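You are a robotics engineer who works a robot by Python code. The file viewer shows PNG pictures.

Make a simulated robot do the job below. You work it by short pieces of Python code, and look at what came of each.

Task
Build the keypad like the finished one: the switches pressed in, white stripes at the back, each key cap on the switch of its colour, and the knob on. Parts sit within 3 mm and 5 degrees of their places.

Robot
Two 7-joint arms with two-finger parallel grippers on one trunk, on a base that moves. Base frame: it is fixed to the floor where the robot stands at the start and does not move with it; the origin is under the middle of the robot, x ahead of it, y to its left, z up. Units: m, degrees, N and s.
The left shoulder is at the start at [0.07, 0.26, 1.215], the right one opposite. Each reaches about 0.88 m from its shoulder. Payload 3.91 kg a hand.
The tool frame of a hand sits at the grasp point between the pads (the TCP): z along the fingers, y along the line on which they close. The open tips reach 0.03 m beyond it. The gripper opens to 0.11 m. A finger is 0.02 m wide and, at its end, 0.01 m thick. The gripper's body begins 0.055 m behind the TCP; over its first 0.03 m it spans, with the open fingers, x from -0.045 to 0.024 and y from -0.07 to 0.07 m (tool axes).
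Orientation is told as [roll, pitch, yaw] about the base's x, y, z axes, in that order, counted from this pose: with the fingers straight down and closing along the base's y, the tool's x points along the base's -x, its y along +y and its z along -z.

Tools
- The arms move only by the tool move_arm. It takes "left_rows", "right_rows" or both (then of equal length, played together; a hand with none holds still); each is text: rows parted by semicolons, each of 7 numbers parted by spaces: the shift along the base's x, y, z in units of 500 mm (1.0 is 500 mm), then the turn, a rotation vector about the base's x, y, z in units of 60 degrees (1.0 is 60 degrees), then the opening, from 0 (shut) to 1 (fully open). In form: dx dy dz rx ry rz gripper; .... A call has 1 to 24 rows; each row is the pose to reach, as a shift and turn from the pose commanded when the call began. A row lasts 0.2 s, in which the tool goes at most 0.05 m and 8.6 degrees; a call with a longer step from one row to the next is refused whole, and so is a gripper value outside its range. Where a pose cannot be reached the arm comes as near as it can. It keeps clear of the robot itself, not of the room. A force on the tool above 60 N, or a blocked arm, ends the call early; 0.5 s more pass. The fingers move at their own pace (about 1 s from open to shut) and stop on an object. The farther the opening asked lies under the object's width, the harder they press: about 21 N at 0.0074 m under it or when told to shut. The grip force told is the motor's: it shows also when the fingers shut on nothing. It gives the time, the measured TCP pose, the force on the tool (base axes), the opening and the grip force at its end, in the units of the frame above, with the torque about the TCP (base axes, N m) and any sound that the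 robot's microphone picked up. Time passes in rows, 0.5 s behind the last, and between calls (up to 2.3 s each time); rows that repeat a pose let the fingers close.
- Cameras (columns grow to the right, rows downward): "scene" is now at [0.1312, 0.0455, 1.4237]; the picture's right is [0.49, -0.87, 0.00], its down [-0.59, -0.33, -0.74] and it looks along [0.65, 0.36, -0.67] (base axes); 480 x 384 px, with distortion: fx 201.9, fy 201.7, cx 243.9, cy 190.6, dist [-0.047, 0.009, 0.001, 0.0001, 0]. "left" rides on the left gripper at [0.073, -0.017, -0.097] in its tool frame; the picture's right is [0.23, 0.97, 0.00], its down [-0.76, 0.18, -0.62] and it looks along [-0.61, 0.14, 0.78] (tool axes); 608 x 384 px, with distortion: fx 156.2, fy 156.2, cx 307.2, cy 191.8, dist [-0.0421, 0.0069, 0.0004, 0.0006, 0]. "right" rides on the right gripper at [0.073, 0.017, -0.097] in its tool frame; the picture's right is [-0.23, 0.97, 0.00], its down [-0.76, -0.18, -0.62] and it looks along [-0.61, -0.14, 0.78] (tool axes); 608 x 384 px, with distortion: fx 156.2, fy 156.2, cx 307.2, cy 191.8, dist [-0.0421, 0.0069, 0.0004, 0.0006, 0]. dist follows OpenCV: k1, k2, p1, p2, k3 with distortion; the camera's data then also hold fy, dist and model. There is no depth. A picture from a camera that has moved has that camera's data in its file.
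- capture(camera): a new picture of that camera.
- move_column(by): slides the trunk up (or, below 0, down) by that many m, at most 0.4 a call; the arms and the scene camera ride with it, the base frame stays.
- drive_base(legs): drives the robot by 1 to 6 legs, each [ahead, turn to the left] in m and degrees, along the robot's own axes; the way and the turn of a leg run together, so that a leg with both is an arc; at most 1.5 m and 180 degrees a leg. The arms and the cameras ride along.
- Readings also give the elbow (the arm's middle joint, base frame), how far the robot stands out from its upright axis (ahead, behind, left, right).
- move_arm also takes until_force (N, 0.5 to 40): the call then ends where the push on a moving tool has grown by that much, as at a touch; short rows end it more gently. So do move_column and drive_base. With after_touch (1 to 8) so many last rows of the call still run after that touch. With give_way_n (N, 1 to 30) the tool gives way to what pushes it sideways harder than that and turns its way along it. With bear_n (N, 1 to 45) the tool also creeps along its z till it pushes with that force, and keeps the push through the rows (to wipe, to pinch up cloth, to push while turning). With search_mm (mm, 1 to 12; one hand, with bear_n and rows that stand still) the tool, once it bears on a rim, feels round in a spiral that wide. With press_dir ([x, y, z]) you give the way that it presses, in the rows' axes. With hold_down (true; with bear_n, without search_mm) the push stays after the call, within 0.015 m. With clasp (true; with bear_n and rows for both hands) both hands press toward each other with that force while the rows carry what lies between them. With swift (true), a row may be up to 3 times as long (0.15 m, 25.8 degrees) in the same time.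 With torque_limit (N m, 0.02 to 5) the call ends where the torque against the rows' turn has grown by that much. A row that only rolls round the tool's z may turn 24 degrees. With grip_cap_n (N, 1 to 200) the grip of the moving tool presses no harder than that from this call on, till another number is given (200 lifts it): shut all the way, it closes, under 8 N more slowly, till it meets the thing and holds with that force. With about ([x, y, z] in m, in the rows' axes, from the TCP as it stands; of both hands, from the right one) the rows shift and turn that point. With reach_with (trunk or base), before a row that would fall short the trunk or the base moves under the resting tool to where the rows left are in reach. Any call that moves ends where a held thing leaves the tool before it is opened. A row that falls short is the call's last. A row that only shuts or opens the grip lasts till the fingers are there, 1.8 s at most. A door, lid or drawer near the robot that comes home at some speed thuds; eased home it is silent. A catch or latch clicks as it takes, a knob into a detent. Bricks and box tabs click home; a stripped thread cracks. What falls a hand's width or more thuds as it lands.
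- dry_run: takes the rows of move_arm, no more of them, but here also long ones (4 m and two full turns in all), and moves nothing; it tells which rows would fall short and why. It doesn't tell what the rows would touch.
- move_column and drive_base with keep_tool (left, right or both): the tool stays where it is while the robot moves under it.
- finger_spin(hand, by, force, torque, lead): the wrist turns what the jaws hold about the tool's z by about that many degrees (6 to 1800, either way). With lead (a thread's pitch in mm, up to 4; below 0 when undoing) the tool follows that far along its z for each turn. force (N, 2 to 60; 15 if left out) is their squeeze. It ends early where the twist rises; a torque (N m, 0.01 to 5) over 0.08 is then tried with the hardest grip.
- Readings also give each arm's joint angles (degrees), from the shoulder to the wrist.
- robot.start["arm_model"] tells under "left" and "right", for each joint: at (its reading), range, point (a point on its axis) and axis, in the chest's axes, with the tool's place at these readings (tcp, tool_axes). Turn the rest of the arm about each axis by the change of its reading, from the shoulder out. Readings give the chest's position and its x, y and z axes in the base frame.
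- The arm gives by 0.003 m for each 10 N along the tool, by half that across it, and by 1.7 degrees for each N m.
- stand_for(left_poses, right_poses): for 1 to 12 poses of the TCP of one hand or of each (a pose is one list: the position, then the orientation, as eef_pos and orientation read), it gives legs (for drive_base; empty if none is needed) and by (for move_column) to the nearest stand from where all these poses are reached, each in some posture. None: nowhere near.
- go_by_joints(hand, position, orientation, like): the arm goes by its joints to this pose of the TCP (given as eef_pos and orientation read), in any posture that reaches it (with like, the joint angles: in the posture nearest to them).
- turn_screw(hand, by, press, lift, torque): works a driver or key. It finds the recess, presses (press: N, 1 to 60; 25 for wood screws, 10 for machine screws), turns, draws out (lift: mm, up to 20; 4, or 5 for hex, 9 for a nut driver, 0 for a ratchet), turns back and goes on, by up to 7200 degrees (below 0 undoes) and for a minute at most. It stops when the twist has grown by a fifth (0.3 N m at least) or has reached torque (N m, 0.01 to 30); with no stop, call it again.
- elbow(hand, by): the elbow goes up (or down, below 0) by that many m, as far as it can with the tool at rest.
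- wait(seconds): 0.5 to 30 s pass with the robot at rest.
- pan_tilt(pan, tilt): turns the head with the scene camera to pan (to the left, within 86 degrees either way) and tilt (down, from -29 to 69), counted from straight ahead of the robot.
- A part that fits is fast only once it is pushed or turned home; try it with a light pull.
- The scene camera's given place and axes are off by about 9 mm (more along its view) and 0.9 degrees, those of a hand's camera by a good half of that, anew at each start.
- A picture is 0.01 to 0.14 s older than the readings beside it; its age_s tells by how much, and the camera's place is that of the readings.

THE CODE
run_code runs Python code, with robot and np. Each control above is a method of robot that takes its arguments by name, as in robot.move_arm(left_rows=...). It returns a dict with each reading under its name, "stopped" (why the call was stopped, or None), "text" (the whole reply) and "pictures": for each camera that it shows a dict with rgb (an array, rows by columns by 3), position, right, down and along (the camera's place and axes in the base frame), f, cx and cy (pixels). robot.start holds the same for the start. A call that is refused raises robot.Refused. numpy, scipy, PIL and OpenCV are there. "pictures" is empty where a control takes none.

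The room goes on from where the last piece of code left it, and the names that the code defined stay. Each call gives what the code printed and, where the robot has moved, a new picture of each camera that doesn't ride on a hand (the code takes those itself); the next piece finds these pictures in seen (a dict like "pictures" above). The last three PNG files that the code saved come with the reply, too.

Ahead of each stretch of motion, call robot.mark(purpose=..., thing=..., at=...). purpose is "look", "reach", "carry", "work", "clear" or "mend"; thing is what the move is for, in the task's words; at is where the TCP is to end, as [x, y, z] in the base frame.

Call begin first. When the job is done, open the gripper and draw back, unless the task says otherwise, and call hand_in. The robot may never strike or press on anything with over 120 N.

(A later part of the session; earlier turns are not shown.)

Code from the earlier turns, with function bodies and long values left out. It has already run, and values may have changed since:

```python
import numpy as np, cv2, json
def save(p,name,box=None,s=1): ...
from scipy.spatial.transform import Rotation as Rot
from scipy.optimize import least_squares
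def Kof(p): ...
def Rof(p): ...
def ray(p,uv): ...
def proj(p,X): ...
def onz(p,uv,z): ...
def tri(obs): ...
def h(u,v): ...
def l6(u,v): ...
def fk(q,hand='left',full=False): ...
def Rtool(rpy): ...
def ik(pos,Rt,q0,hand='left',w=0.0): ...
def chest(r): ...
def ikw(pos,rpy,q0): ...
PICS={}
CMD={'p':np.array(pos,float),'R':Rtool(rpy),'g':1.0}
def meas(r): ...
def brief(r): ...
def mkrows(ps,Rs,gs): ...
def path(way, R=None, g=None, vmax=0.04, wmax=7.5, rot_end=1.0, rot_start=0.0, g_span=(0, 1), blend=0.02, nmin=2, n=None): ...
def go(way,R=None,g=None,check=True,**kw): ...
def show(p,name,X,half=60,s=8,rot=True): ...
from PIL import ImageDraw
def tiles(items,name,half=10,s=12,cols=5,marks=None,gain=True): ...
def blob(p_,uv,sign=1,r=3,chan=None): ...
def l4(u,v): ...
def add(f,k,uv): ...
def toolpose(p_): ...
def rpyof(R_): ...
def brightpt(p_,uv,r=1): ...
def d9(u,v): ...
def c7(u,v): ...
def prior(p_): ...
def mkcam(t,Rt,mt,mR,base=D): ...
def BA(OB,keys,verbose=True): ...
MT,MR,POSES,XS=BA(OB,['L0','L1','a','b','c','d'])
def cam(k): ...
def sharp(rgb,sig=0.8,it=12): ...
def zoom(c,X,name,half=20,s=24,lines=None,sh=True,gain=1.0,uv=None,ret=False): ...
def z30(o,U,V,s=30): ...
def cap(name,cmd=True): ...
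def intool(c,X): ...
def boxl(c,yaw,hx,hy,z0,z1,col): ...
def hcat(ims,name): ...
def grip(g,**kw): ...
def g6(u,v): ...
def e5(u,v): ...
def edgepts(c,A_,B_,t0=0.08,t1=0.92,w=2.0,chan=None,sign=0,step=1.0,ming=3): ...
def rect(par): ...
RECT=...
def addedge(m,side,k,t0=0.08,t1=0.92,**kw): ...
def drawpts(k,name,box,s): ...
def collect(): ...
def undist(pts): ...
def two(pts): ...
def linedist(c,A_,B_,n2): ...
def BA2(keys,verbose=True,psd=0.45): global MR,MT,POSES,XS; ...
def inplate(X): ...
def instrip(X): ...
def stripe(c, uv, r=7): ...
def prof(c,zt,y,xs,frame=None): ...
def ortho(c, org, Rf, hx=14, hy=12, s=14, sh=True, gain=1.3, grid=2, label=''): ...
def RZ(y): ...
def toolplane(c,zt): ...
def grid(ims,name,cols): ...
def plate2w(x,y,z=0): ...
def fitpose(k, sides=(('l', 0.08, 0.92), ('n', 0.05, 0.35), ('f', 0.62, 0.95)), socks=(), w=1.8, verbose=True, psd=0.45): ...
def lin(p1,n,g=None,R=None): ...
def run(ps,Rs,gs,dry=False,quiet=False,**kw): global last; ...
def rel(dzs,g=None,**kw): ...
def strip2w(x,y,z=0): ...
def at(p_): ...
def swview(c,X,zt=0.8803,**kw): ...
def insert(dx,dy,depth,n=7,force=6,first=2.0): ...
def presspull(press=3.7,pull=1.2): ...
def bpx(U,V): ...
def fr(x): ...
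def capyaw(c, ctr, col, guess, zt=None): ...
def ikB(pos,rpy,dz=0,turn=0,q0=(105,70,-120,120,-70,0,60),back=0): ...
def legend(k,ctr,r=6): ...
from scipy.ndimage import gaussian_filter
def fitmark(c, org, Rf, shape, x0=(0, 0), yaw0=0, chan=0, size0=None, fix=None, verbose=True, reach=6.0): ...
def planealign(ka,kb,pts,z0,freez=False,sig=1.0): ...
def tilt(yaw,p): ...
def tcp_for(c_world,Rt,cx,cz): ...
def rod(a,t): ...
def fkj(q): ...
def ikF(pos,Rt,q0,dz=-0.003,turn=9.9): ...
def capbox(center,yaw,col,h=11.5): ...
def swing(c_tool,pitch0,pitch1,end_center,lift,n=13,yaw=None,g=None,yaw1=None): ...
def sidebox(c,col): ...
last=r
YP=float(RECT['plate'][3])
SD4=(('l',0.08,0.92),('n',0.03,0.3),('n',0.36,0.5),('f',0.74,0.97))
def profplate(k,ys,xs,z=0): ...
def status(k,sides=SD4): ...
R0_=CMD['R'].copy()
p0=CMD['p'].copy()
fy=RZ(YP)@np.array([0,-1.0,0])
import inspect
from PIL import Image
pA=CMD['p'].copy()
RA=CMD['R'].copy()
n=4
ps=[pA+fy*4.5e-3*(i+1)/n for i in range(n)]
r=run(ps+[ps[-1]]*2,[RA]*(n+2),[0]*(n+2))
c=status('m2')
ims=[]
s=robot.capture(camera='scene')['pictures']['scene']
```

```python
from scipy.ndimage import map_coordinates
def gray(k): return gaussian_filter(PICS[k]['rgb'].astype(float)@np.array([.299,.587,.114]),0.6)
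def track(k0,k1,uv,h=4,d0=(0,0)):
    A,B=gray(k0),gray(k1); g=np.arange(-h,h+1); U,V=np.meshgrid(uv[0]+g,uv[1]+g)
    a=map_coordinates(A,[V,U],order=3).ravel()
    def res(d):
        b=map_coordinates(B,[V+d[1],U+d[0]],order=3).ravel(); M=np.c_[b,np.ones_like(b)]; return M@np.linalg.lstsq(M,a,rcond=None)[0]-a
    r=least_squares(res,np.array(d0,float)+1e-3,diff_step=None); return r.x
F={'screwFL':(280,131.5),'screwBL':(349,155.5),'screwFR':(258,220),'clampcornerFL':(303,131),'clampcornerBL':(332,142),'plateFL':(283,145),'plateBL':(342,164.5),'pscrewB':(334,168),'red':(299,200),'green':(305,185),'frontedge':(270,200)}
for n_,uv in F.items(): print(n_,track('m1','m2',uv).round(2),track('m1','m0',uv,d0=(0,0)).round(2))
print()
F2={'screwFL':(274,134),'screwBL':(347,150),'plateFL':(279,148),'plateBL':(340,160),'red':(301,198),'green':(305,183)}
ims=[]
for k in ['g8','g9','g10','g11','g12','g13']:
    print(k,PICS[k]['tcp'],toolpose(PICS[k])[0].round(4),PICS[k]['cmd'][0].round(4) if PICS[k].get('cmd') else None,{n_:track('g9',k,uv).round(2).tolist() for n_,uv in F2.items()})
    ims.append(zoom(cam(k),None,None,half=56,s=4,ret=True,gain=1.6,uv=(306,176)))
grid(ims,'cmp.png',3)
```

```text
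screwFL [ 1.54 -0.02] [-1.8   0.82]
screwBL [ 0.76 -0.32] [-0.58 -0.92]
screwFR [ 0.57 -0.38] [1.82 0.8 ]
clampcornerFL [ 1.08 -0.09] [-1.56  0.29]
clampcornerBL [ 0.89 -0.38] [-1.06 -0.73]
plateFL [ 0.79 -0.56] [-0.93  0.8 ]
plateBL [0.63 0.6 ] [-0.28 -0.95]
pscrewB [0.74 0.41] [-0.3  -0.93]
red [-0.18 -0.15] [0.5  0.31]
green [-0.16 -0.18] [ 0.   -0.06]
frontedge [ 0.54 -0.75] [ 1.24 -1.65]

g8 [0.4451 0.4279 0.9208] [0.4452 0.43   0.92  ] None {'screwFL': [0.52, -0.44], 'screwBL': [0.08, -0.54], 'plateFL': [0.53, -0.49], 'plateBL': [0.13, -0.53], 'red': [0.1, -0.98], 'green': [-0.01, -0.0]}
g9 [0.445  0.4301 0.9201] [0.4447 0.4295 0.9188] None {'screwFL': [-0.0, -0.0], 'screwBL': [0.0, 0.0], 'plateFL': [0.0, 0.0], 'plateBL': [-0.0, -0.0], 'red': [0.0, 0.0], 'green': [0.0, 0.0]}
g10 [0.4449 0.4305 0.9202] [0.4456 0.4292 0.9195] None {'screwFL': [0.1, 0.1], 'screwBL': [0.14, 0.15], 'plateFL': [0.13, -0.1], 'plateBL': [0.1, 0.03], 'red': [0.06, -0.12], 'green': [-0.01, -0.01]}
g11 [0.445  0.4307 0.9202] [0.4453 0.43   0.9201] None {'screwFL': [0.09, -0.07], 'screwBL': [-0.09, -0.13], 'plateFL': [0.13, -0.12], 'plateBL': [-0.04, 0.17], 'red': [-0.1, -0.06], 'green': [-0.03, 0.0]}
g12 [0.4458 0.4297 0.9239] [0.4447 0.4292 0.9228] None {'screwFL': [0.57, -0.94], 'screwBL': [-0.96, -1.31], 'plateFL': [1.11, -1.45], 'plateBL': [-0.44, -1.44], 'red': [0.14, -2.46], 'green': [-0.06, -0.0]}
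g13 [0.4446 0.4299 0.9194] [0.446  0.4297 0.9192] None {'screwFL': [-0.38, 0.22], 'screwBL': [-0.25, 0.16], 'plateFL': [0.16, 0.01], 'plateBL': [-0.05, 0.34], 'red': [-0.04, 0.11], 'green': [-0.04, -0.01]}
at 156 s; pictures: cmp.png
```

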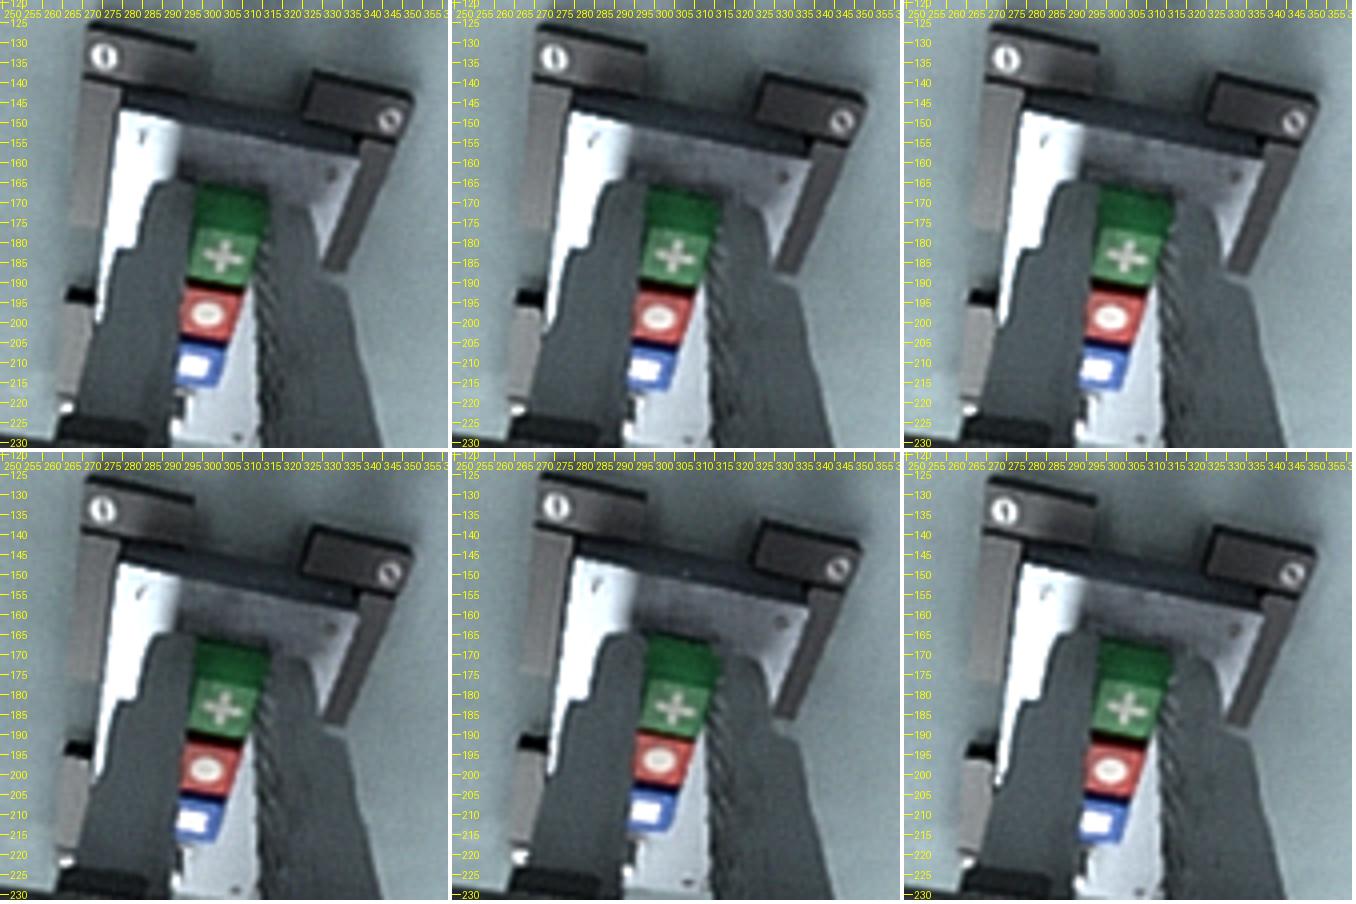

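```python
pA=CMD['p'].copy(); RA=CMD['R'].copy(); n=6
pT=p0+np.array([0.936,0.352,0])*0.0005
rv=Rot.from_matrix(R0_@RA.T).as_rotvec()
ps=[pA+(pT-pA)*(i+1)/n for i in range(n)]; Rs=[Rot.from_rotvec(rv*(i+1)/n).as_matrix()@RA for i in range(n)]
r=run(ps+[ps[-1]]*2,Rs+[Rs[-1]]*2,[0]*(n+2))
print(r['left_mean force'],r['left_wrist_torque'])
c=status('m3')
ims=[zoom(cam(k),None,None,half=56,s=5,ret=True,gain=1.6,uv=(306,176)) for k in ['g28','m3']]
hcat(ims,'cmp.png')
for n_,uv in {'screwFL':(274,134),'screwBL':(347,150),'plateFL':(279,148),'plateBL':(340,160),'pscrewB':(333,165),'red':(301,200),'green':(305,185)}.items(): print(n_,track('g28','m3',uv).round(2))
ims=[]
for k in PICS:
    t=toolpose(PICS[k])[0]
    if np.linalg.norm(t[:2]-[0.514,0.19])<0.12:
        im=zoom(cam(k),np.array([0.514,0.19,0.863]),None,half=60,s=3,ret=True,gain=1.1); ImageDraw.Draw(im).text((100,320),k+str(t.round(3)),fill='red'); ims.append(im)
grid(ims,'strip.png',4)
```

```text
{'clock': 157.7, 'stopped': None, 'left_eef_pos': [0.445, 0.4297, 0.9183], 'left_orientation': [-0.4, 0.0, -69.1], 'left_ft_force': [-1.6, -0.8, -0.1], 'left_wrist_torque': [-0.05, 0.05, -0.02], 'left_grip_width': 0.0172, 'left_grip_force': 21.2, 'left_joint angles': [97.0, 56.5, -116.7, 123.5, -70.3, -7.8, 75.7]}
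  >> left joints allow a turn about the tool's z of: [250.0, -90.0]
[0.19, -2.11, 0.5] [-0.05, 0.05, -0.02]
m3 cam-tcp [0.4455 0.4302 0.9176] read [0.445  0.4297 0.9183] cmd [0.447  0.4303 0.9173] rpy [-3.400e-01 -2.000e-02 -6.914e+01]
m3 shift [ 0.57 -0.22 -0.34  0.   -0.    0.02] res px [ 0.08 -0.03 -0.02 -0.09  0.06  0.38  0.16 -0.02] tcp in plate [-37.5    0.29  35.53] cmd in plate None rpy [-3.300e-01 -2.000e-02 -6.912e+01]
green [-0.04 -0.05  0.04  4.63  0.72] red [ 0.72  0.17 -0.    4.27  0.77] green in tool [ 0.88 -0.36 -0.34  4.6   0.72] [('left_mean force', [0.19, -2.11, 0.5])]
screwFL [0.94 0.51]
screwBL [0.39 0.92]
plateFL [0.4  0.54]
plateBL [0.06 0.59]
pscrewB [-0.06  0.53]
red [0.19 0.29]
green [-0.38 -0.3 ]
at 158 s; pictures: scene, cmp.png, strip.png
```

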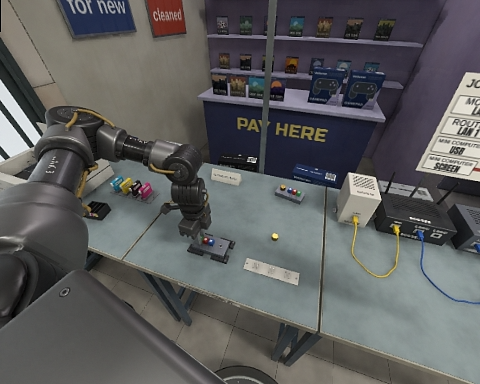

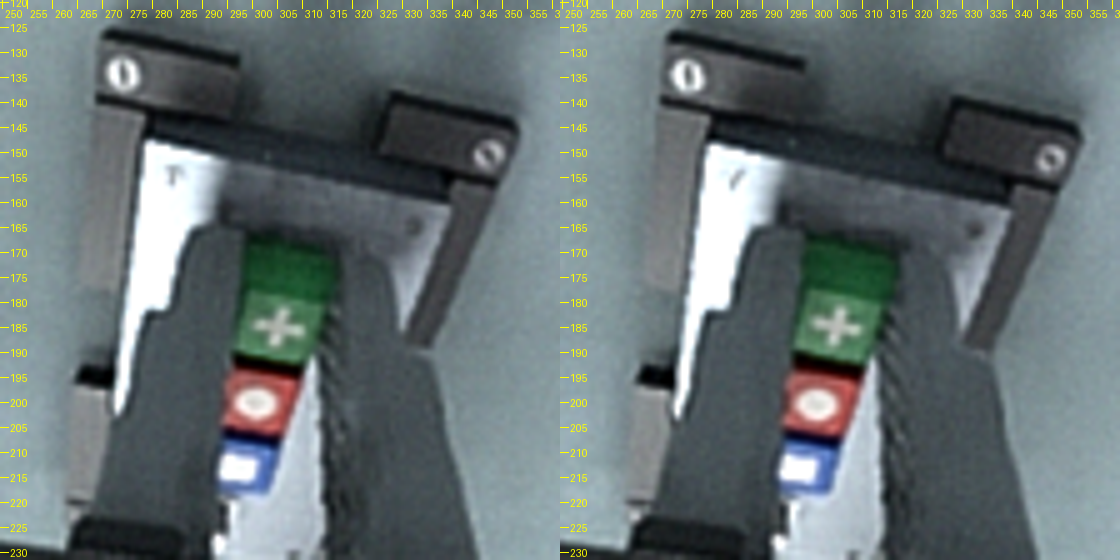

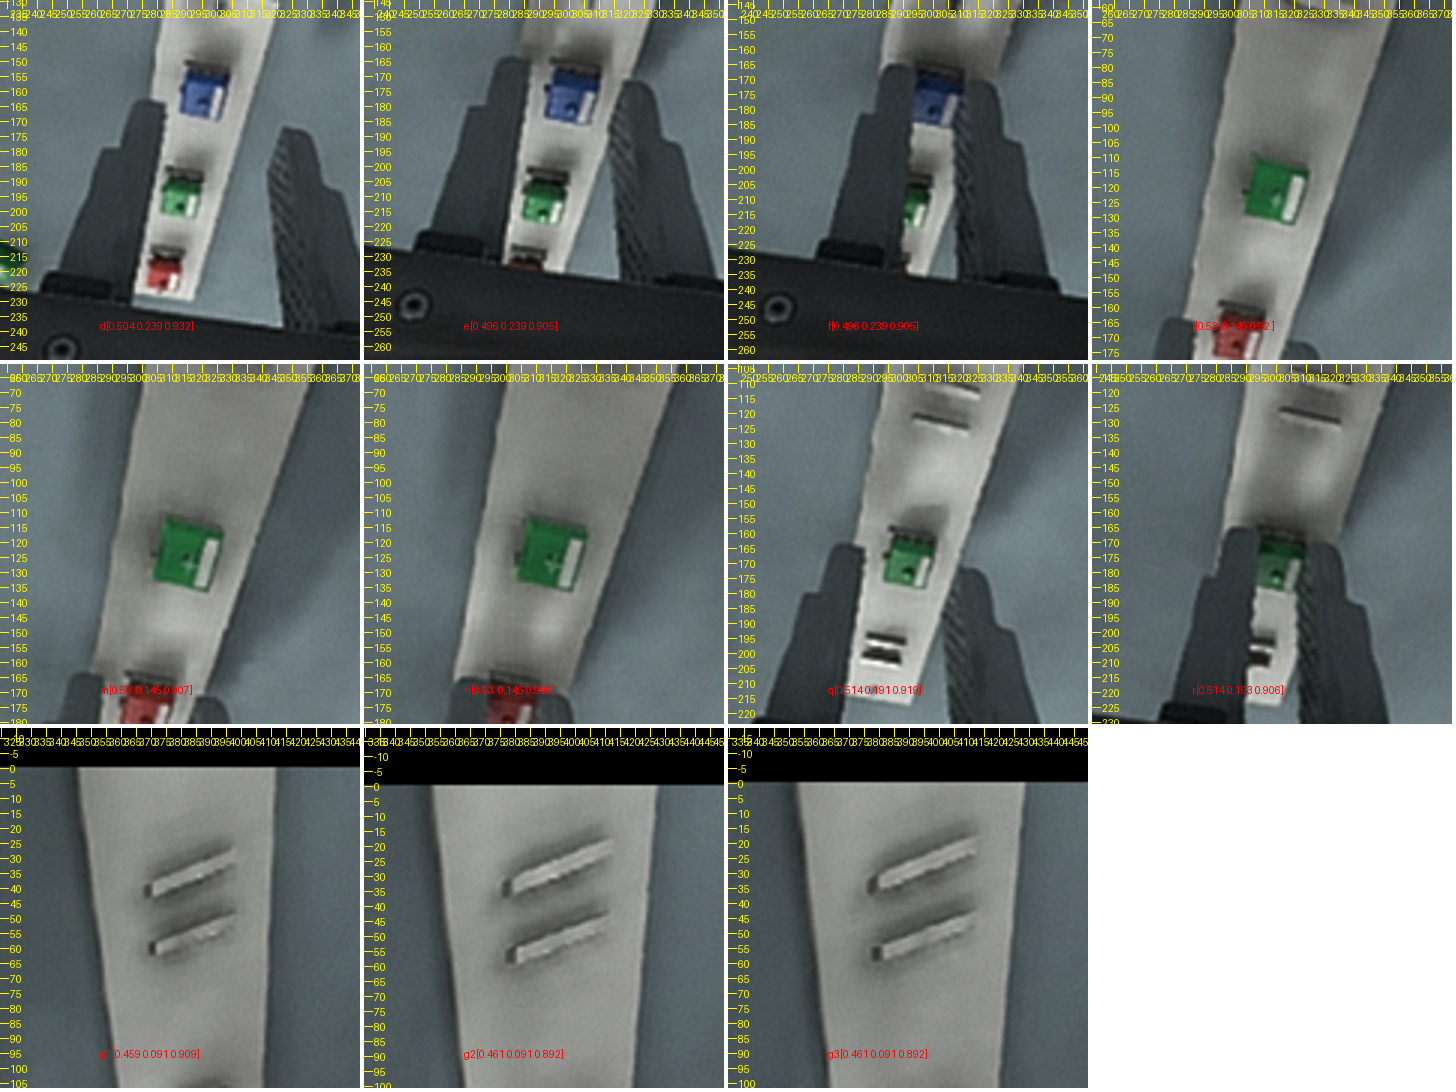

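```python
r=rel([0.9,1.8,1.8,1.8]); print(r['left_mean force'])
c=status('m4')
for n_,uv in {'screwFL':(275,134),'screwBL':(347,151),'plateFL':(279,148),'plateBL':(340,160),'pscrewB':(333,165),'red':(301,200),'green':(305,185)}.items(): print(n_,track('m3','m4',uv).round(2))
```

```text
{'clock': 158.6, 'stopped': None, 'left_eef_pos': [0.4458, 0.4302, 0.9189], 'left_orientation': [-0.4, 0.0, -69.1], 'left_ft_force': [-1.9, -2.1, -1.0], 'left_wrist_torque': [-0.04, 0.07, 0.01], 'left_grip_width': 0.0172, 'left_grip_force': 21.1, 'left_joint angles': [97.1, 56.5, -116.7, 123.4, -70.5, -7.6, 75.7]}
  >> left joints allow a turn about the tool's z of: [250.0, -90.0]
[-1.51, -1.92, -0.2]
m4 cam-tcp [0.4459 0.4297 0.9189] read [0.4458 0.4302 0.9189] cmd [0.447  0.4303 0.9191] rpy [-3.40e-01 -2.00e-02 -6.92e+01]
m4 shift [ 0.31 -0.3  -0.27 -0.    0.    0.03] res px [-0.01  0.05 -0.06 -0.11  0.08  0.37  0.14 -0.01] tcp in plate [-37.32   0.55  36.55] cmd in plate None rpy [-3.400e-01 -2.000e-02 -6.918e+01]
green [ 0.81  0.37 -0.03  4.68  0.71] red [0.59 0.06 0.   4.26 0.79] green in tool [ 0.83 -0.32 -0.34  4.61  0.71] [('left_mean force', [-1.51, -1.92, -0.2])]
screwFL [-0.31 -0.54]
screwBL [-0.76 -0.69]
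plateFL [-0.05 -0.71]
plateBL [-0.43 -0.66]
pscrewB [-0.38 -0.6 ]
red [-0.25 -0.91]
green [ 0.01 -0.  ]
at 159 s; pictures: scene
```

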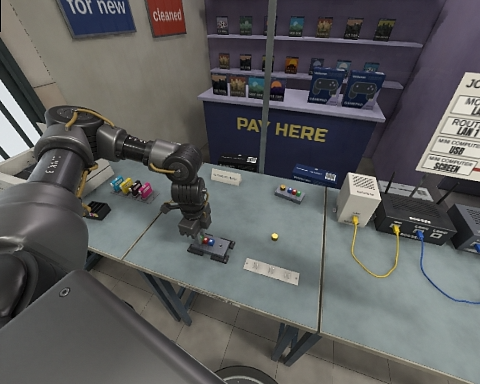

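```python
robot.mark(purpose='mend',thing='green switch',at=[0.4465,0.4301,1.04])
pS=np.array([p0[0],p0[1],0.9173])
ps=[np.array([p0[0],p0[1],z]) for z in (0.922,0.928,0.940,0.965,0.995,1.02,1.035,1.04)]
print(run(ps,[R0_]*8,[0]*8,dry=True))
r=run(ps,[R0_]*8,[0]*8)
c=cap('m5')
s=robot.capture(camera='scene')['pictures']['scene']; PS5=s
uv=proj(s,CMD['p']+[0,0,-0.03])[0]; print(uv)
a=zoom(s,None,None,half=24,s=14,ret=True,gain=1.5,uv=uv)
b=zoom(c,None,None,half=84,s=4,ret=True,gain=1.2,uv=(306,150))
hcat([a,b],'cmp.png')
```

```text
8 rows: every row is in reach
every row is in reach
{'clock': 160.7, 'stopped': None, 'left_eef_pos': [0.4452, 0.4309, 1.0398], 'left_orientation': [-0.3, 0.1, -69.1], 'left_ft_force': [-0.3, 0.3, 0.6], 'left_wrist_torque': [-0.01, 0.01, 0.03], 'left_grip_width': 0.0172, 'left_grip_force': 20.8, 'left_joint angles': [121.3, 56.5, -120.5, 130.1, -76.5, 10.6, 81.3]}
  >> left joints allow a turn about the tool's z of: [250.0, -90.0]
m5 cam-tcp [0.445  0.4316 1.0397] read [0.4452 0.4309 1.0398] cmd [0.4465 0.4301 1.04  ] rpy [-1.800e-01  6.000e-02 -6.915e+01]
[194.07967415 212.55124394]
at 161 s; pictures: scene, cmp.png
```

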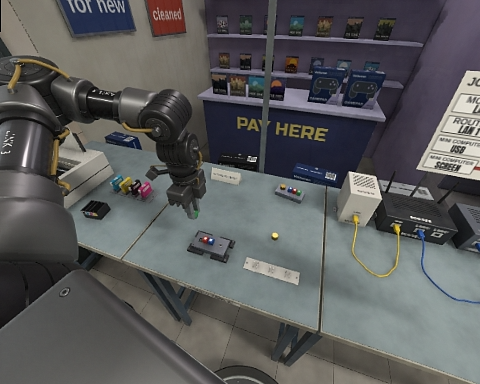

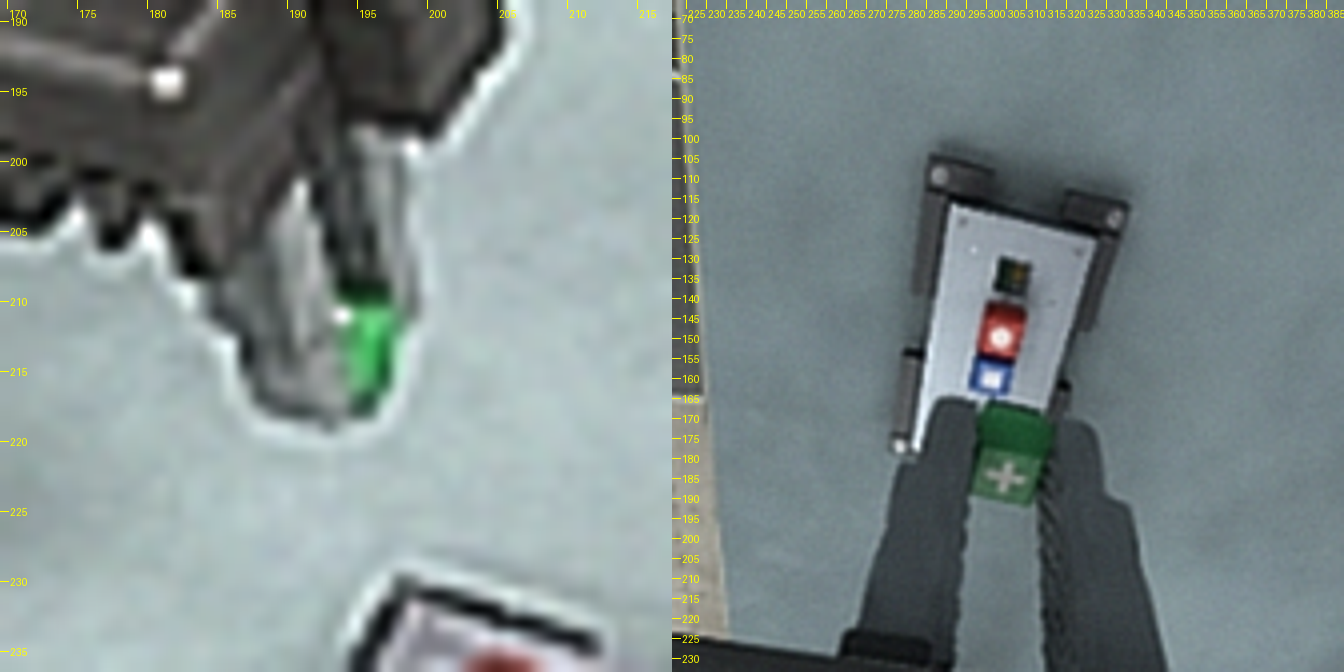

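```python
tgt=np.array([p0[0],p0[1],0.9275])
r=go([tgt],R0_,0.0,vmax=0.035)
c=cap('m6'); c=fitpose('m6',sides=SD4)
print(fitmark(c,*toolplane(c,16.5),'cr',(1,0),verbose=False).round(2), fitmark(c,plate2w(-17.03,0,18.3),RZ(YP),'ci',(0.2,0.1),verbose=False).round(2))
zoom(c,plate2w(-36,0,10),'z.png',half=36,s=10,gain=1.5)
```

```text
4 rows: every row is in reach
{'clock': 162.0, 'stopped': None, 'left_eef_pos': [0.4451, 0.4332, 0.9263], 'left_orientation': [-0.1, 0.0, -69.1], 'left_ft_force': [-1.4, 0.0, -0.3], 'left_wrist_torque': [0.01, 0.01, 0.02], 'left_grip_width': 0.0172, 'left_grip_force': 21.1, 'left_joint angles': [104.4, 55.2, -124.8, 124.7, -66.5, -5.8, 76.8]}
  >> left joints allow a turn about the tool's z of: [250.0, -90.0]
m6 cam-tcp [0.445  0.4313 0.9266] read [0.4451 0.4332 0.9263] cmd [0.4465 0.4301 0.9275] rpy [ -0.07   0.   -69.12]
m6 shift [ 0.02 -0.01 -0.65  0.    0.    0.03] res px [-0.04  0.04 -0.05 -0.07  0.08  0.34  0.18  0.01] tcp in plate [-39.31   0.68  44.07] cmd in plate [-37.65   1.07  45.43] rpy [-7.000e-02  1.000e-02 -6.909e+01]
[ 0.87 -0.32 -0.56  4.63  0.7 ] [0.71 0.06 0.   4.4  0.89]
z.png origin 268 140 scale 10
at 162 s; pictures: scene, z.png
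```

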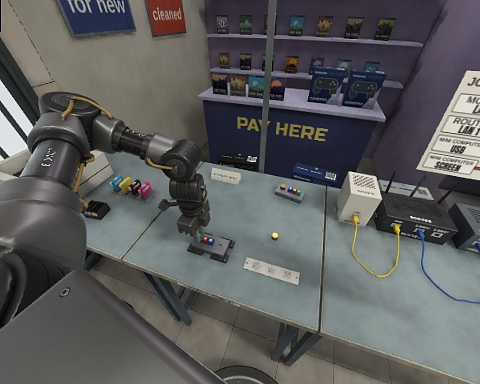

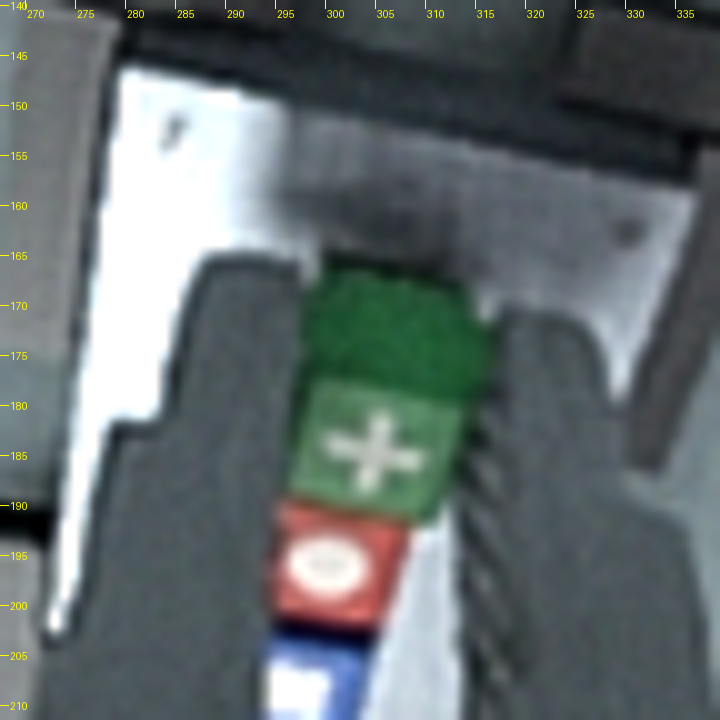

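```python
robot.mark(purpose='mend',thing='green switch',at=[0.4470,0.4280,0.9165])
r=insert(2.1,-0.4,12.5,n=9,force=6,first=0.3)
c=status('m7')
zoom(c,plate2w(-36,0,10),'z.png',half=36,s=10,gain=1.5)
```

```text
{'clock': 164.1, 'stopped': "stopped in row 8 (left hand): the force on the tool changed by as much as was asked; the commanded pose now lies on the row's line, as far along as the tool got", 'left_eef_pos': [0.4468, 0.4293, 0.923], 'left_orientation': [-0.1, 0.0, -69.1], 'left_ft_force': [-0.9, 0.5, 0.7], 'left_wrist_torque': [0.04, -0.02, 0.03], 'left_grip_width': 0.0172, 'left_grip_force': 20.8, 'left_joint angles': [103.4, 54.7, -124.6, 124.6, -66.2, -6.4, 77.2]}
  >> left joints allow a turn about the tool's z of: [250.0, -90.0]
  >> stopped in row 8 (left hand): the force on the tool changed by as much as was asked; the commanded pose now lies on the row's line, as far along as the tool got
m7 cam-tcp [0.4458 0.4288 0.9214] read [0.4468 0.4293 0.923 ] cmd [0.4469 0.428  0.923 ] rpy [-9.000e-02  1.000e-02 -6.912e+01]
m7 shift [-0.15 -1.05 -0.11 -0.    0.01  0.03] res px [ 0.04  0.03 -0.13 -0.11  0.08  0.43  0.13  0.  ] tcp in plate [-3.581e+01 -3.000e-02  3.999e+01] cmd in plate None rpy [-9.000e-02  1.000e-02 -6.909e+01]
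green [ 4.78  0.33 89.79  4.8   0.7 ] red [0.61 0.04 0.   4.28 0.81] green in tool [ 0.86 -0.32 -0.64  4.59  0.7 ] []
z.png origin 270 140 scale 10
at 164 s; pictures: scene, z.png
```

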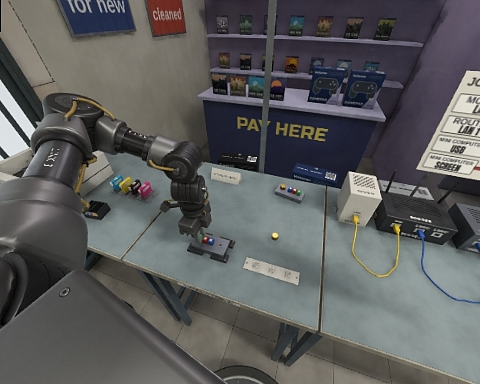

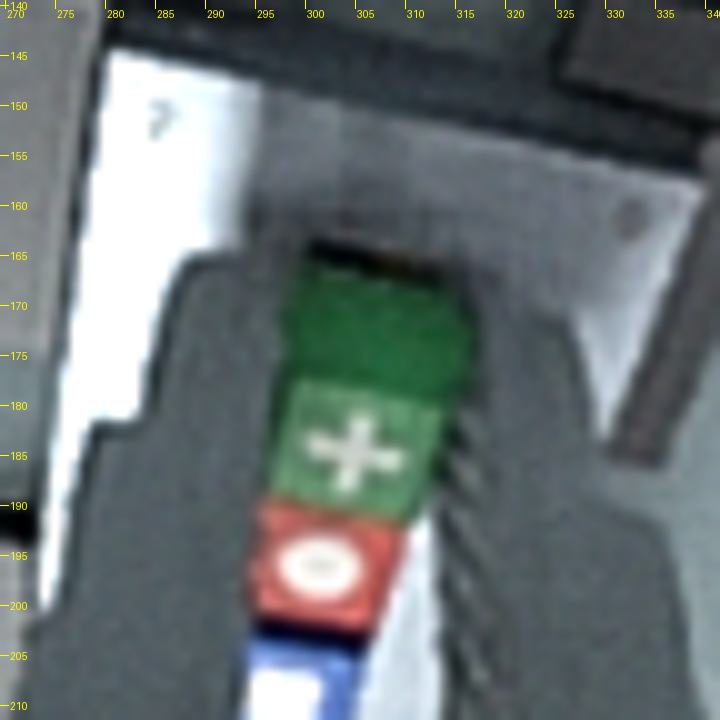

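```python
r=insert(-1.4,0.3,9.0,n=8,force=6,first=-0.5)
c=status('m8')
zoom(c,plate2w(-36,0,10),'z.png',half=36,s=10,gain=1.5)
```

```text
{'clock': 166.0, 'stopped': "stopped in row 7 (left hand): the force on the tool changed by as much as was asked; the commanded pose now lies on the row's line, as far along as the tool got", 'left_eef_pos': [0.4454, 0.4309, 0.9179], 'left_orientation': [-0.2, 0.0, -69.1], 'left_ft_force': [0.2, 0.5, 0.5], 'left_wrist_torque': [0.0, -0.01, 0.02], 'left_grip_width': 0.0172, 'left_grip_force': 20.8, 'left_joint angles': [102.6, 54.7, -124.6, 124.1, -65.9, -6.9, 76.6]}
  >> left joints allow a turn about the tool's z of: [250.0, -90.0]
  >> stopped in row 7 (left hand): the force on the tool changed by as much as was asked; the commanded pose now lies on the row's line, as far along as the tool got
m8 cam-tcp [0.4464 0.4286 0.9171] read [0.4454 0.4309 0.9179] cmd [0.4467 0.4294 0.9179] rpy [-1.600e-01  1.000e-02 -6.917e+01]
m8 shift [ 0.09 -0.72 -0.2  -0.    0.    0.03] res px [ 0.02  0.04 -0.08 -0.11  0.09  0.36  0.11  0.02] tcp in plate [-36.83   0.19  35.24] cmd in plate None rpy [-1.600e-01  1.000e-02 -6.914e+01]
green [ 0.41 -0.1  -0.26  4.63  0.71] red [0.51 0.02 0.   4.22 0.81] green in tool [ 0.88 -0.3  -0.54  4.61  0.71] []
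z.png origin 269 143 scale 10
at 166 s; pictures: scene, z.png
```

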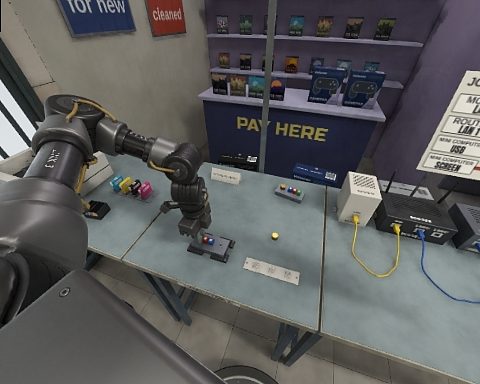

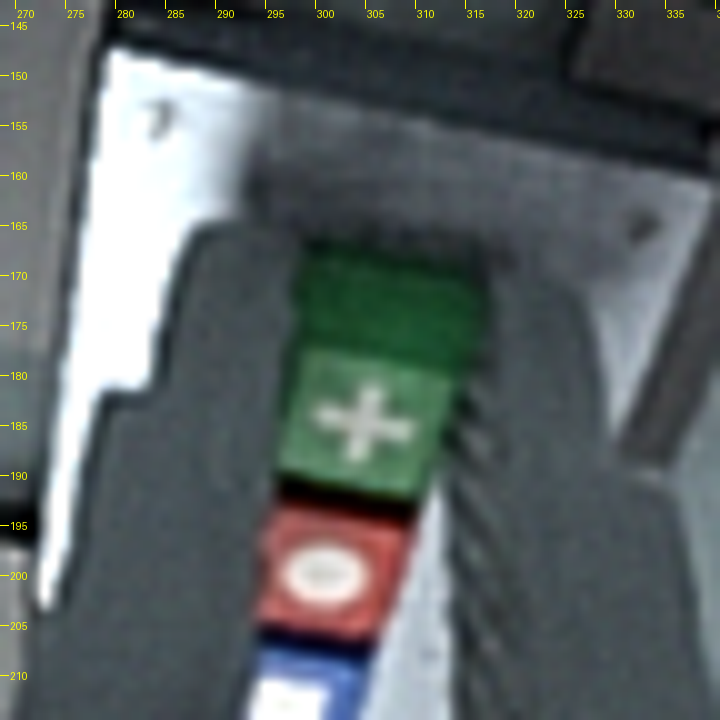

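```python
robot.mark(purpose='mend',thing='green switch',at=[0.4467,0.4294,0.9165])
zc=CMD['p'][2]
r=rel([-1.5,-3,-4.5,-5.5,-5.5,-5.5]); print(r['left_mean force'])
c=status('m9')
```

```text
{'clock': 167.2, 'stopped': None, 'left_eef_pos': [0.4454, 0.4307, 0.9175], 'left_orientation': [0.0, 0.1, -69.1], 'left_ft_force': [-2.0, 1.7, 13.6], 'left_wrist_torque': [0.01, 0.06, 0.01], 'left_grip_width': 0.0172, 'left_grip_force': 20.7, 'left_joint angles': [102.4, 54.7, -124.5, 123.9, -65.9, -7.1, 76.5]}
  >> left joints allow a turn about the tool's z of: [250.0, -90.0]
[-1.04, 2.2, 13.43]
m9 cam-tcp [0.4459 0.4291 0.9167] read [0.4454 0.4307 0.9175] cmd [0.4467 0.4294 0.9124] rpy [ 1.000e-02  9.000e-02 -6.914e+01]
m9 shift [ 0.31 -1.1  -0.1  -0.    0.    0.03] res px [ 0.02  0.06 -0.06 -0.12  0.1   0.34  0.14 -0.01] tcp in plate [-36.61   0.1   34.93] cmd in plate None rpy [ 1.000e-02  9.000e-02 -6.912e+01]
green [ 0.41 -0.23 -0.05  4.61  0.72] red [0.67 0.09 0.   4.21 0.79] green in tool [ 0.89 -0.36 -0.29  4.6   0.72] [('left_mean force', [-1.04, 2.2, 13.43])]
at 167 s; pictures: scene
```

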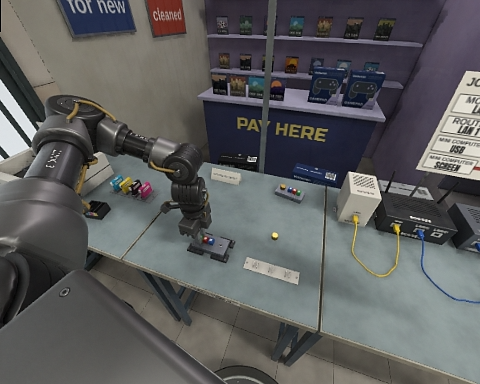

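```python
r=rel([2.5,4.6]); 
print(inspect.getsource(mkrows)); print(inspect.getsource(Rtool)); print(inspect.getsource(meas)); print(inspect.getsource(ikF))
print([inplate(x) for x in rect(RECT['plate'])])
RC={'p':np.array(r['right_eef_pos']),'R':Rtool(r['right_orientation']),'g':1.0}
ypl=RZ(YP)@np.array([0,1,0.]); xpl=RZ(YP)@np.array([1,0,0.])
RH=Rot.from_rotvec(np.radians(50)*ypl).as_matrix()@Rtool([0,0,YP])
print(RH.round(3), r['right_eef_pos'], r['right_orientation'])
def rrows(ps,Rs,gs):
    out=[]
    for p_,R_,g_ in zip(ps,Rs,gs):
        d=(np.array(p_)-RC['p'])/0.5; w=np.degrees(Rot.from_matrix(R_@RC['R'].T).as_rotvec())/60
        out.append(' '.join('%.5f'%v for v in [*d,*w,g_]))
    return '; '.join(out)
def rpath(*a,**k):
    keep=dict(CMD); CMD.update(RC)
    try: return path(*a,**k)
    finally: CMD.update(keep)
HOV=plate2w(58,0,72)
PR=rpath([[0.57,0.08,1.13],HOV],RH,0.26,vmax=0.048,blend=0.12,rot_end=0.85,g_span=(0.1,0.7))
print(len(PR[0]),HOV)
print(robot.dry_run(right_rows=rrows(*PR))['text'])
end=plate2w(38.6,0,22)
idx=list(range(1,len(PR[0]),2))
print(robot.dry_run(right_rows=rrows([PR[0][i] for i in idx]+[HOV,end],[PR[1][i] for i in idx]+[RH,RH],[0.26]*(len(idx)+2)))['text'])
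```

```text
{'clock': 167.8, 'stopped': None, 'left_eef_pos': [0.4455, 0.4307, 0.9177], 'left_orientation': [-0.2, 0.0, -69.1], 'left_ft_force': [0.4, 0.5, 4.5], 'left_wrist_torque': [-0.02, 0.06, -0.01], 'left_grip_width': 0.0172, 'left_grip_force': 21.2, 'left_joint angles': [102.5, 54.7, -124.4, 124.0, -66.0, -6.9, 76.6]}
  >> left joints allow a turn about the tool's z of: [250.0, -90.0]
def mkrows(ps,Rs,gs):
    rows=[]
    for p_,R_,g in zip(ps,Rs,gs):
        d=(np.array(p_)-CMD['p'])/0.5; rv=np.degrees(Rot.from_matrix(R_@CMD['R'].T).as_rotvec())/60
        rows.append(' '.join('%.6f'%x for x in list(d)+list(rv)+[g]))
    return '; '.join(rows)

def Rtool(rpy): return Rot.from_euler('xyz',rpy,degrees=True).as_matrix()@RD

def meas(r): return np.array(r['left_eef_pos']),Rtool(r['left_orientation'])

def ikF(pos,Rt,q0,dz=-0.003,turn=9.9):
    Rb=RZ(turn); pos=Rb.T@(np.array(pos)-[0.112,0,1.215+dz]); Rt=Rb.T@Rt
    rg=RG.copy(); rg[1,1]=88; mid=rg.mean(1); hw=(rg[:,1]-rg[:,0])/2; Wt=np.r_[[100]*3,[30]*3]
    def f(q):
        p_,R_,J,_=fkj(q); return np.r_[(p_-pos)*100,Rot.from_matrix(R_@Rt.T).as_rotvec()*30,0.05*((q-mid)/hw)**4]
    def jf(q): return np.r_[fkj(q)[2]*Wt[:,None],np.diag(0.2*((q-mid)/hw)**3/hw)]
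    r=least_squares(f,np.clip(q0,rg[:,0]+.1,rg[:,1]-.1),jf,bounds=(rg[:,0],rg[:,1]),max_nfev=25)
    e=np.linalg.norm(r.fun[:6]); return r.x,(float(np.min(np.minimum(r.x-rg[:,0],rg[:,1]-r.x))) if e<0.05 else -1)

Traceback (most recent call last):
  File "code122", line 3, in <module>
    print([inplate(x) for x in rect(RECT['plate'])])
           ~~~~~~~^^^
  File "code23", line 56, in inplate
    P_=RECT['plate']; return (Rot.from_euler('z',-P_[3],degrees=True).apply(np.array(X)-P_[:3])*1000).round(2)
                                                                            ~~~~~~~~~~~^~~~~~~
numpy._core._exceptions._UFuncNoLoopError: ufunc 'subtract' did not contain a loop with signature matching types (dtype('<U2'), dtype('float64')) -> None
at 168 s; pictures: scene
```

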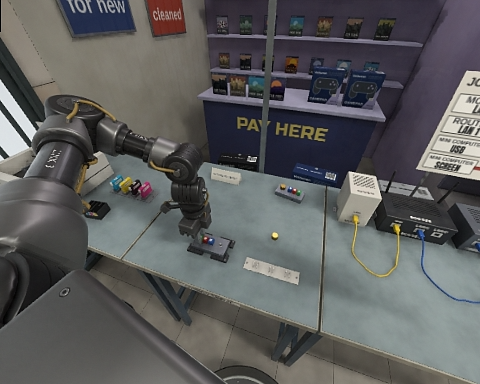

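```python
print({k:inplate(x) for k,x in rect(RECT['plate']).items()})
r=last
RC={'p':np.array(r['right_eef_pos']),'R':Rtool(r['right_orientation']),'g':1.0}
ypl=RZ(YP)@np.array([0,1,0.]); xpl=RZ(YP)@np.array([1,0,0.])
RH=Rot.from_rotvec(np.radians(50)*ypl).as_matrix()@Rtool([0,0,YP])
print(RH.round(3), r['right_eef_pos'], r['right_orientation'])
def rrows(ps,Rs,gs):
    out=[]
    for p_,R_,g_ in zip(ps,Rs,gs):
        d=(np.array(p_)-RC['p'])/0.5; w=np.degrees(Rot.from_matrix(R_@RC['R'].T).as_rotvec())/60
        out.append(' '.join('%.6f'%v for v in [*d,*w,g_]))
    return '; '.join(out)
def rpath(*a,**k):
    keep=dict(CMD); CMD.update(RC)
    try: return path(*a,**k)
    finally: CMD.update(keep)
HOV=plate2w(58,0,62)
PR=rpath([[0.57,0.08,1.13],HOV],RH,0.26,vmax=0.048,blend=0.12,rot_end=0.85,g_span=(0.1,0.7))
print(len(PR[0]),HOV)
print(robot.dry_run(right_rows=rrows(*PR))['text'])
end=plate2w(38.6,0,22)
idx=list(range(1,len(PR[0]),2))
t=robot.dry_run(right_rows=rrows([PR[0][i] for i in idx]+[HOV,end],[PR[1][i] for i in idx]+[RH,RH],[0.26]*(len(idx)+2))); print(t)
print(robot.start['arm_model']['right'])
```

```text
{'nl': array([-57.61, -29.13,   0.  ]), 'nr': array([ 57.61, -29.13,   0.  ]), 'fr': array([57.61, 29.13,  0.  ]), 'fl': array([-57.61,  29.13,   0.  ])}
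[[-0.226  0.936 -0.27 ]
 [ 0.602  0.352  0.717]
 [ 0.766  0.    -0.643]] [0.6187, -0.2844, 1.2069] [0.1, 0.0, 9.8]
20 [0.47916838 0.34022138 0.9440737 ]
right hand would fall short: row 4, 5, 6, 7, 8, 9, 10, 11, 12, 13, 14, 15, 16, 17, 18, 19, 20 (row 4: joint 5, 7 at its end (1 is at the shoulder); short by 0.005 m and 1.0 degrees; another posture of the arm reaches the last pose; with reach_with the robot looks for a place from which the rows are in reach)
{'stopped': None, 'text': 'right hand would fall short: row 2, 3, 4, 5, 6, 7, 8, 9, 10, 11, 12 (row 2: joint 5, 7 at its end (1 is at the shoulder); short by 0.005 m and 1.0 degrees; another posture of the arm reaches the last pose; with reach_with the robot looks for a place from which the rows are in reach)', 'right hand would fall short': 'row 2, 3, 4, 5, 6, 7, 8, 9, 10, 11, 12 (row 2: joint 5, 7 at its end (1 is at the shoulder); short by 0.005 m and 1.0 degrees; another posture of the arm reaches the last pose; with reach_with the robot looks for a place from which the rows are in reach)', 'pictures': {}}
{'at': [143.4, 45.52, -125.27, 111.45, -83.65, 34.66, 146.44], 'range': [[-66.0, 170.0], [-23.0, 147.0], [-147.0, 147.0], [2.0, 144.0], [-84.0, 84.0], [-115.0, 115.0], [-172.0, 172.0]], 'point': [[0.0698, -0.1878, 0.0001], [0.0698, -0.2602, 0.0001], [0.1173, -0.3412, 0.0639], [0.2531, -0.5124, 0.2168], [0.414, -0.3424, 0.2133], [0.4507, -0.3668, 0.1496], [0.4508, -0.3667, 0.0946]], 'axis': [[0.0, -1.0, 0.0], [0.8029, 0.0, -0.5962], [0.4178, -0.7134, 0.5626], [-0.4099, 0.4046, 0.8175], [0.6853, -0.4548, 0.5687], [0.5528, 0.8333, 0.0002], [0.0001, 0.0001, -1.0]], 'slides': [False, False, False, False, False, False, False], 'tcp': [0.4508, -0.3667, -0.0404], 'tool_axes': [[-1.0, 0.0, -0.0001], [0.0, 1.0, 0.0001],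 [0.0001, 0.0001, -1.0]]}
at 168 s; pictures: scene
```

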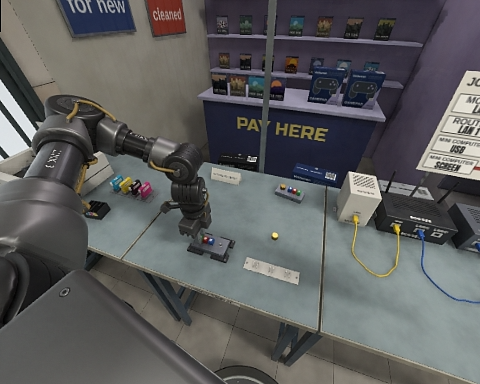

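```python
AMR=robot.start['arm_model']['right']; AXr=np.array(AMR['axis']); AXr/=np.linalg.norm(AXr,axis=1)[:,None]; PTr=np.array(AMR['point']); ATr=np.array(AMR['at']); RGr=np.array(AMR['range'])
def fkr(q):
    Rm=np.eye(3); t=np.zeros(3); A_=[];P_=[]
    for i in range(7):
        A_.append(Rm@AXr[i]); P_.append(Rm@PTr[i]+t); Ri=rod(AXr[i],np.radians(q[i]-ATr[i])); t=t+Rm@(PTr[i]-Ri@PTr[i]); Rm=Rm@Ri
    p_=Rm@np.array(AMR['tcp'])+t; A_=np.array(A_);P_=np.array(P_)
    return p_,Rm@np.array(AMR['tool_axes']).T,np.r_[np.cross(A_,p_-P_).T,A_.T]*np.pi/180,P_
CH=np.array(last['chest position']); CA=np.array(last['chest axes']).T
print(CH+CA@fkr(np.array(last['right_joint angles']))[0], last['right_eef_pos'])
def ikr(pos,Rt,q0):
    pos=CA.T@(np.array(pos)-CH); Rt=CA.T@Rt; rg=RGr; mid=rg.mean(1); hw=(rg[:,1]-rg[:,0])/2; Wt=np.r_[[100]*3,[30]*3]
    def f(q):
        p_,R_,J,_=fkr(q); return np.r_[(p_-pos)*100,Rot.from_matrix(R_@Rt.T).as_rotvec()*30,0.05*((q-mid)/hw)**4]
    def jf(q): return np.r_[fkr(q)[2]*Wt[:,None],np.diag(0.2*((q-mid)/hw)**3/hw)]
    r=least_squares(f,np.clip(q0,rg[:,0]+.1,rg[:,1]-.1),jf,bounds=(rg[:,0],rg[:,1]),max_nfev=60)
    return r.x,np.linalg.norm(r.fun[:6]),float(np.min(np.minimum(r.x-rg[:,0],rg[:,1]-r.x)))
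TH=38
RH=Rot.from_rotvec(np.radians(TH)*ypl).as_matrix()@Rtool([0,0,YP+180])
tipoff=0.030*RH[:,2]+0.010*RH[:,0]; print(RH.round(3),inplate(plate2w(0,0,0)+tipoff))
CON=plate2w(22,0,0)-tipoff; HOV=CON+[0,0,0.03]+xpl*0.012; print(CON,HOV,inplate(CON))
q=np.array(last['right_joint angles'])
PR=rpath([[0.57,0.08,1.13],HOV],RH,0.26,vmax=0.048,blend=0.12,rot_end=0.9,g_span=(0.1,0.7))
for p_,R_ in zip(*PR[:2]):
    q,e,m=ikr(p_,R_,q); J=CH+fkr(q)[3]@CA.T
    print(p_.round(3),q.round(0),round(e,3),round(m,1),'elbow',J[3].round(2),'wrist',J[5].round(2))
print(len(PR[0]),robot.dry_run(right_rows=rrows(*PR))['text'])
idx=list(range(1,len(PR[0]),2))
print(robot.dry_run(right_rows=rrows([PR[0][i] for i in idx]+[HOV,CON-[0,0,0.008]],[PR[1][i] for i in idx]+[RH,RH],[0.26]*(len(idx)+2)))['text'])
```

```text
[ 0.61876564 -0.28434562  1.20926074] [0.6187, -0.2844, 1.2069]
[[ 0.277 -0.936 -0.217]
 [-0.738 -0.352  0.576]
 [-0.616  0.    -0.788]] [-10.59   0.   -29.8 ]
[0.47022658 0.36400637 0.91187063] [0.47444934 0.35277391 0.94187063] [32.59  0.   29.8 ]
[ 0.617 -0.269  1.204] [ 147.   44. -131.  114.  -74.   35.  146.] 0.0 9.5 elbow [ 0.44 -0.46  1.48] wrist [ 0.61 -0.28  1.39]
[ 0.614 -0.247  1.199] [ 145.   45. -127.  116.  -73.   34.  145.] 0.0 11.2 elbow [ 0.45 -0.46  1.47] wrist [ 0.61 -0.26  1.39]
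[ 0.61  -0.22   1.193] [ 142.   44. -123.  118.  -71.   32.  145.] 0.0 13.3 elbow [ 0.46 -0.45  1.46] wrist [ 0.6  -0.24  1.38]
[ 0.606 -0.189  1.187] [ 138.   43. -118.  120.  -68.   30.  146.] 0.0 15.7 elbow [ 0.47 -0.45  1.46] wrist [ 0.6  -0.22  1.37]
[ 0.601 -0.153  1.179] [ 134.   41. -114.  122.  -66.   28.  146.] 0.0 18.2 elbow [ 0.49 -0.43  1.45] wrist [ 0.59 -0.19  1.36]
[ 0.596 -0.114  1.171] [ 130.   38. -110.  122.  -63.   25.  146.] 0.0 20.7 elbow [ 0.51 -0.41  1.44] wrist [ 0.59 -0.16  1.35]
[ 0.59  -0.072  1.162] [ 126.   34. -106.  122.  -61.   22.  146.] 0.0 22.1 elbow [ 0.52 -0.38  1.44] wrist [ 0.58 -0.13  1.34]
[ 0.584 -0.028  1.153] [ 123.   29. -103.  121.  -59.   19.  145.] 0.0 23.5 elbow [ 0.54 -0.35  1.43] wrist [ 0.58 -0.09  1.33]
[0.577 0.017 1.141] [ 119.   24. -101.  118.  -58.   15.  142.] 0.0 25.6 elbow [ 0.56 -0.32  1.42] wrist [ 0.57 -0.05  1.32]
[0.569 0.061 1.125] [115.  19. -99. 116. -57.  12. 139.] 0.0 27.4 elbow [ 0.57 -0.28  1.4 ] wrist [ 0.57 -0.01  1.3 ]
[0.559 0.103 1.107] [111.  14. -98. 112. -56.   8. 134.] 0.0 28.4 elbow [ 0.58 -0.24  1.38] wrist [0.56 0.02 1.28]
[0.547 0.143 1.085] [106.   9. -97. 109. -55.   5. 129.] 0.0 29.3 elbow [ 0.59 -0.21  1.35] wrist [0.55 0.06 1.25]
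[0.535 0.179 1.061] [101.   4. -96. 105. -54.   2. 122.] 0.0 27.4 elbow [ 0.59 -0.18  1.32] wrist [0.54 0.09 1.23]
[0.523 0.214 1.038] [ 97.   0. -95. 100. -53.  -1. 114.] 0.0 23.2 elbow [ 0.59 -0.15  1.29] wrist [0.54 0.12 1.2 ]
[0.512 0.246 1.016] [ 92.  -4. -94.  94. -53.  -2. 105.] 0.0 19.3 elbow [ 0.59 -0.13  1.26] wrist [0.53 0.14 1.18]
[0.502 0.275 0.996] [ 87.  -7. -93.  88. -52.  -3.  95.] 0.0 15.6 elbow [ 0.58 -0.1   1.23] wrist [0.53 0.17 1.15]
[0.493 0.301 0.978] [ 83. -11. -93.  82. -51.  -2.  85.] 0.0 12.2 elbow [ 0.57 -0.08  1.21] wrist [0.53 0.19 1.13]
[0.485 0.323 0.963] [ 80. -14. -92.  76. -51.  -0.  76.] 0.0 9.1 elbow [ 0.55 -0.06  1.19] wrist [0.53 0.21 1.11]
[0.479 0.34  0.951] [ 78. -17. -92.  71. -51.  -1.  73.] 0.0 6.0 elbow [ 0.54 -0.05  1.18] wrist [0.52 0.23 1.1 ]
[0.474 0.353 0.942] [ 77. -19. -92.  67. -51.  -1.  71.] 0.0 3.6 elbow [ 0.53 -0.03  1.17] wrist [0.52 0.24 1.09]
20 every row is in reach
every row is in reach
at 168 s; pictures: scene
```

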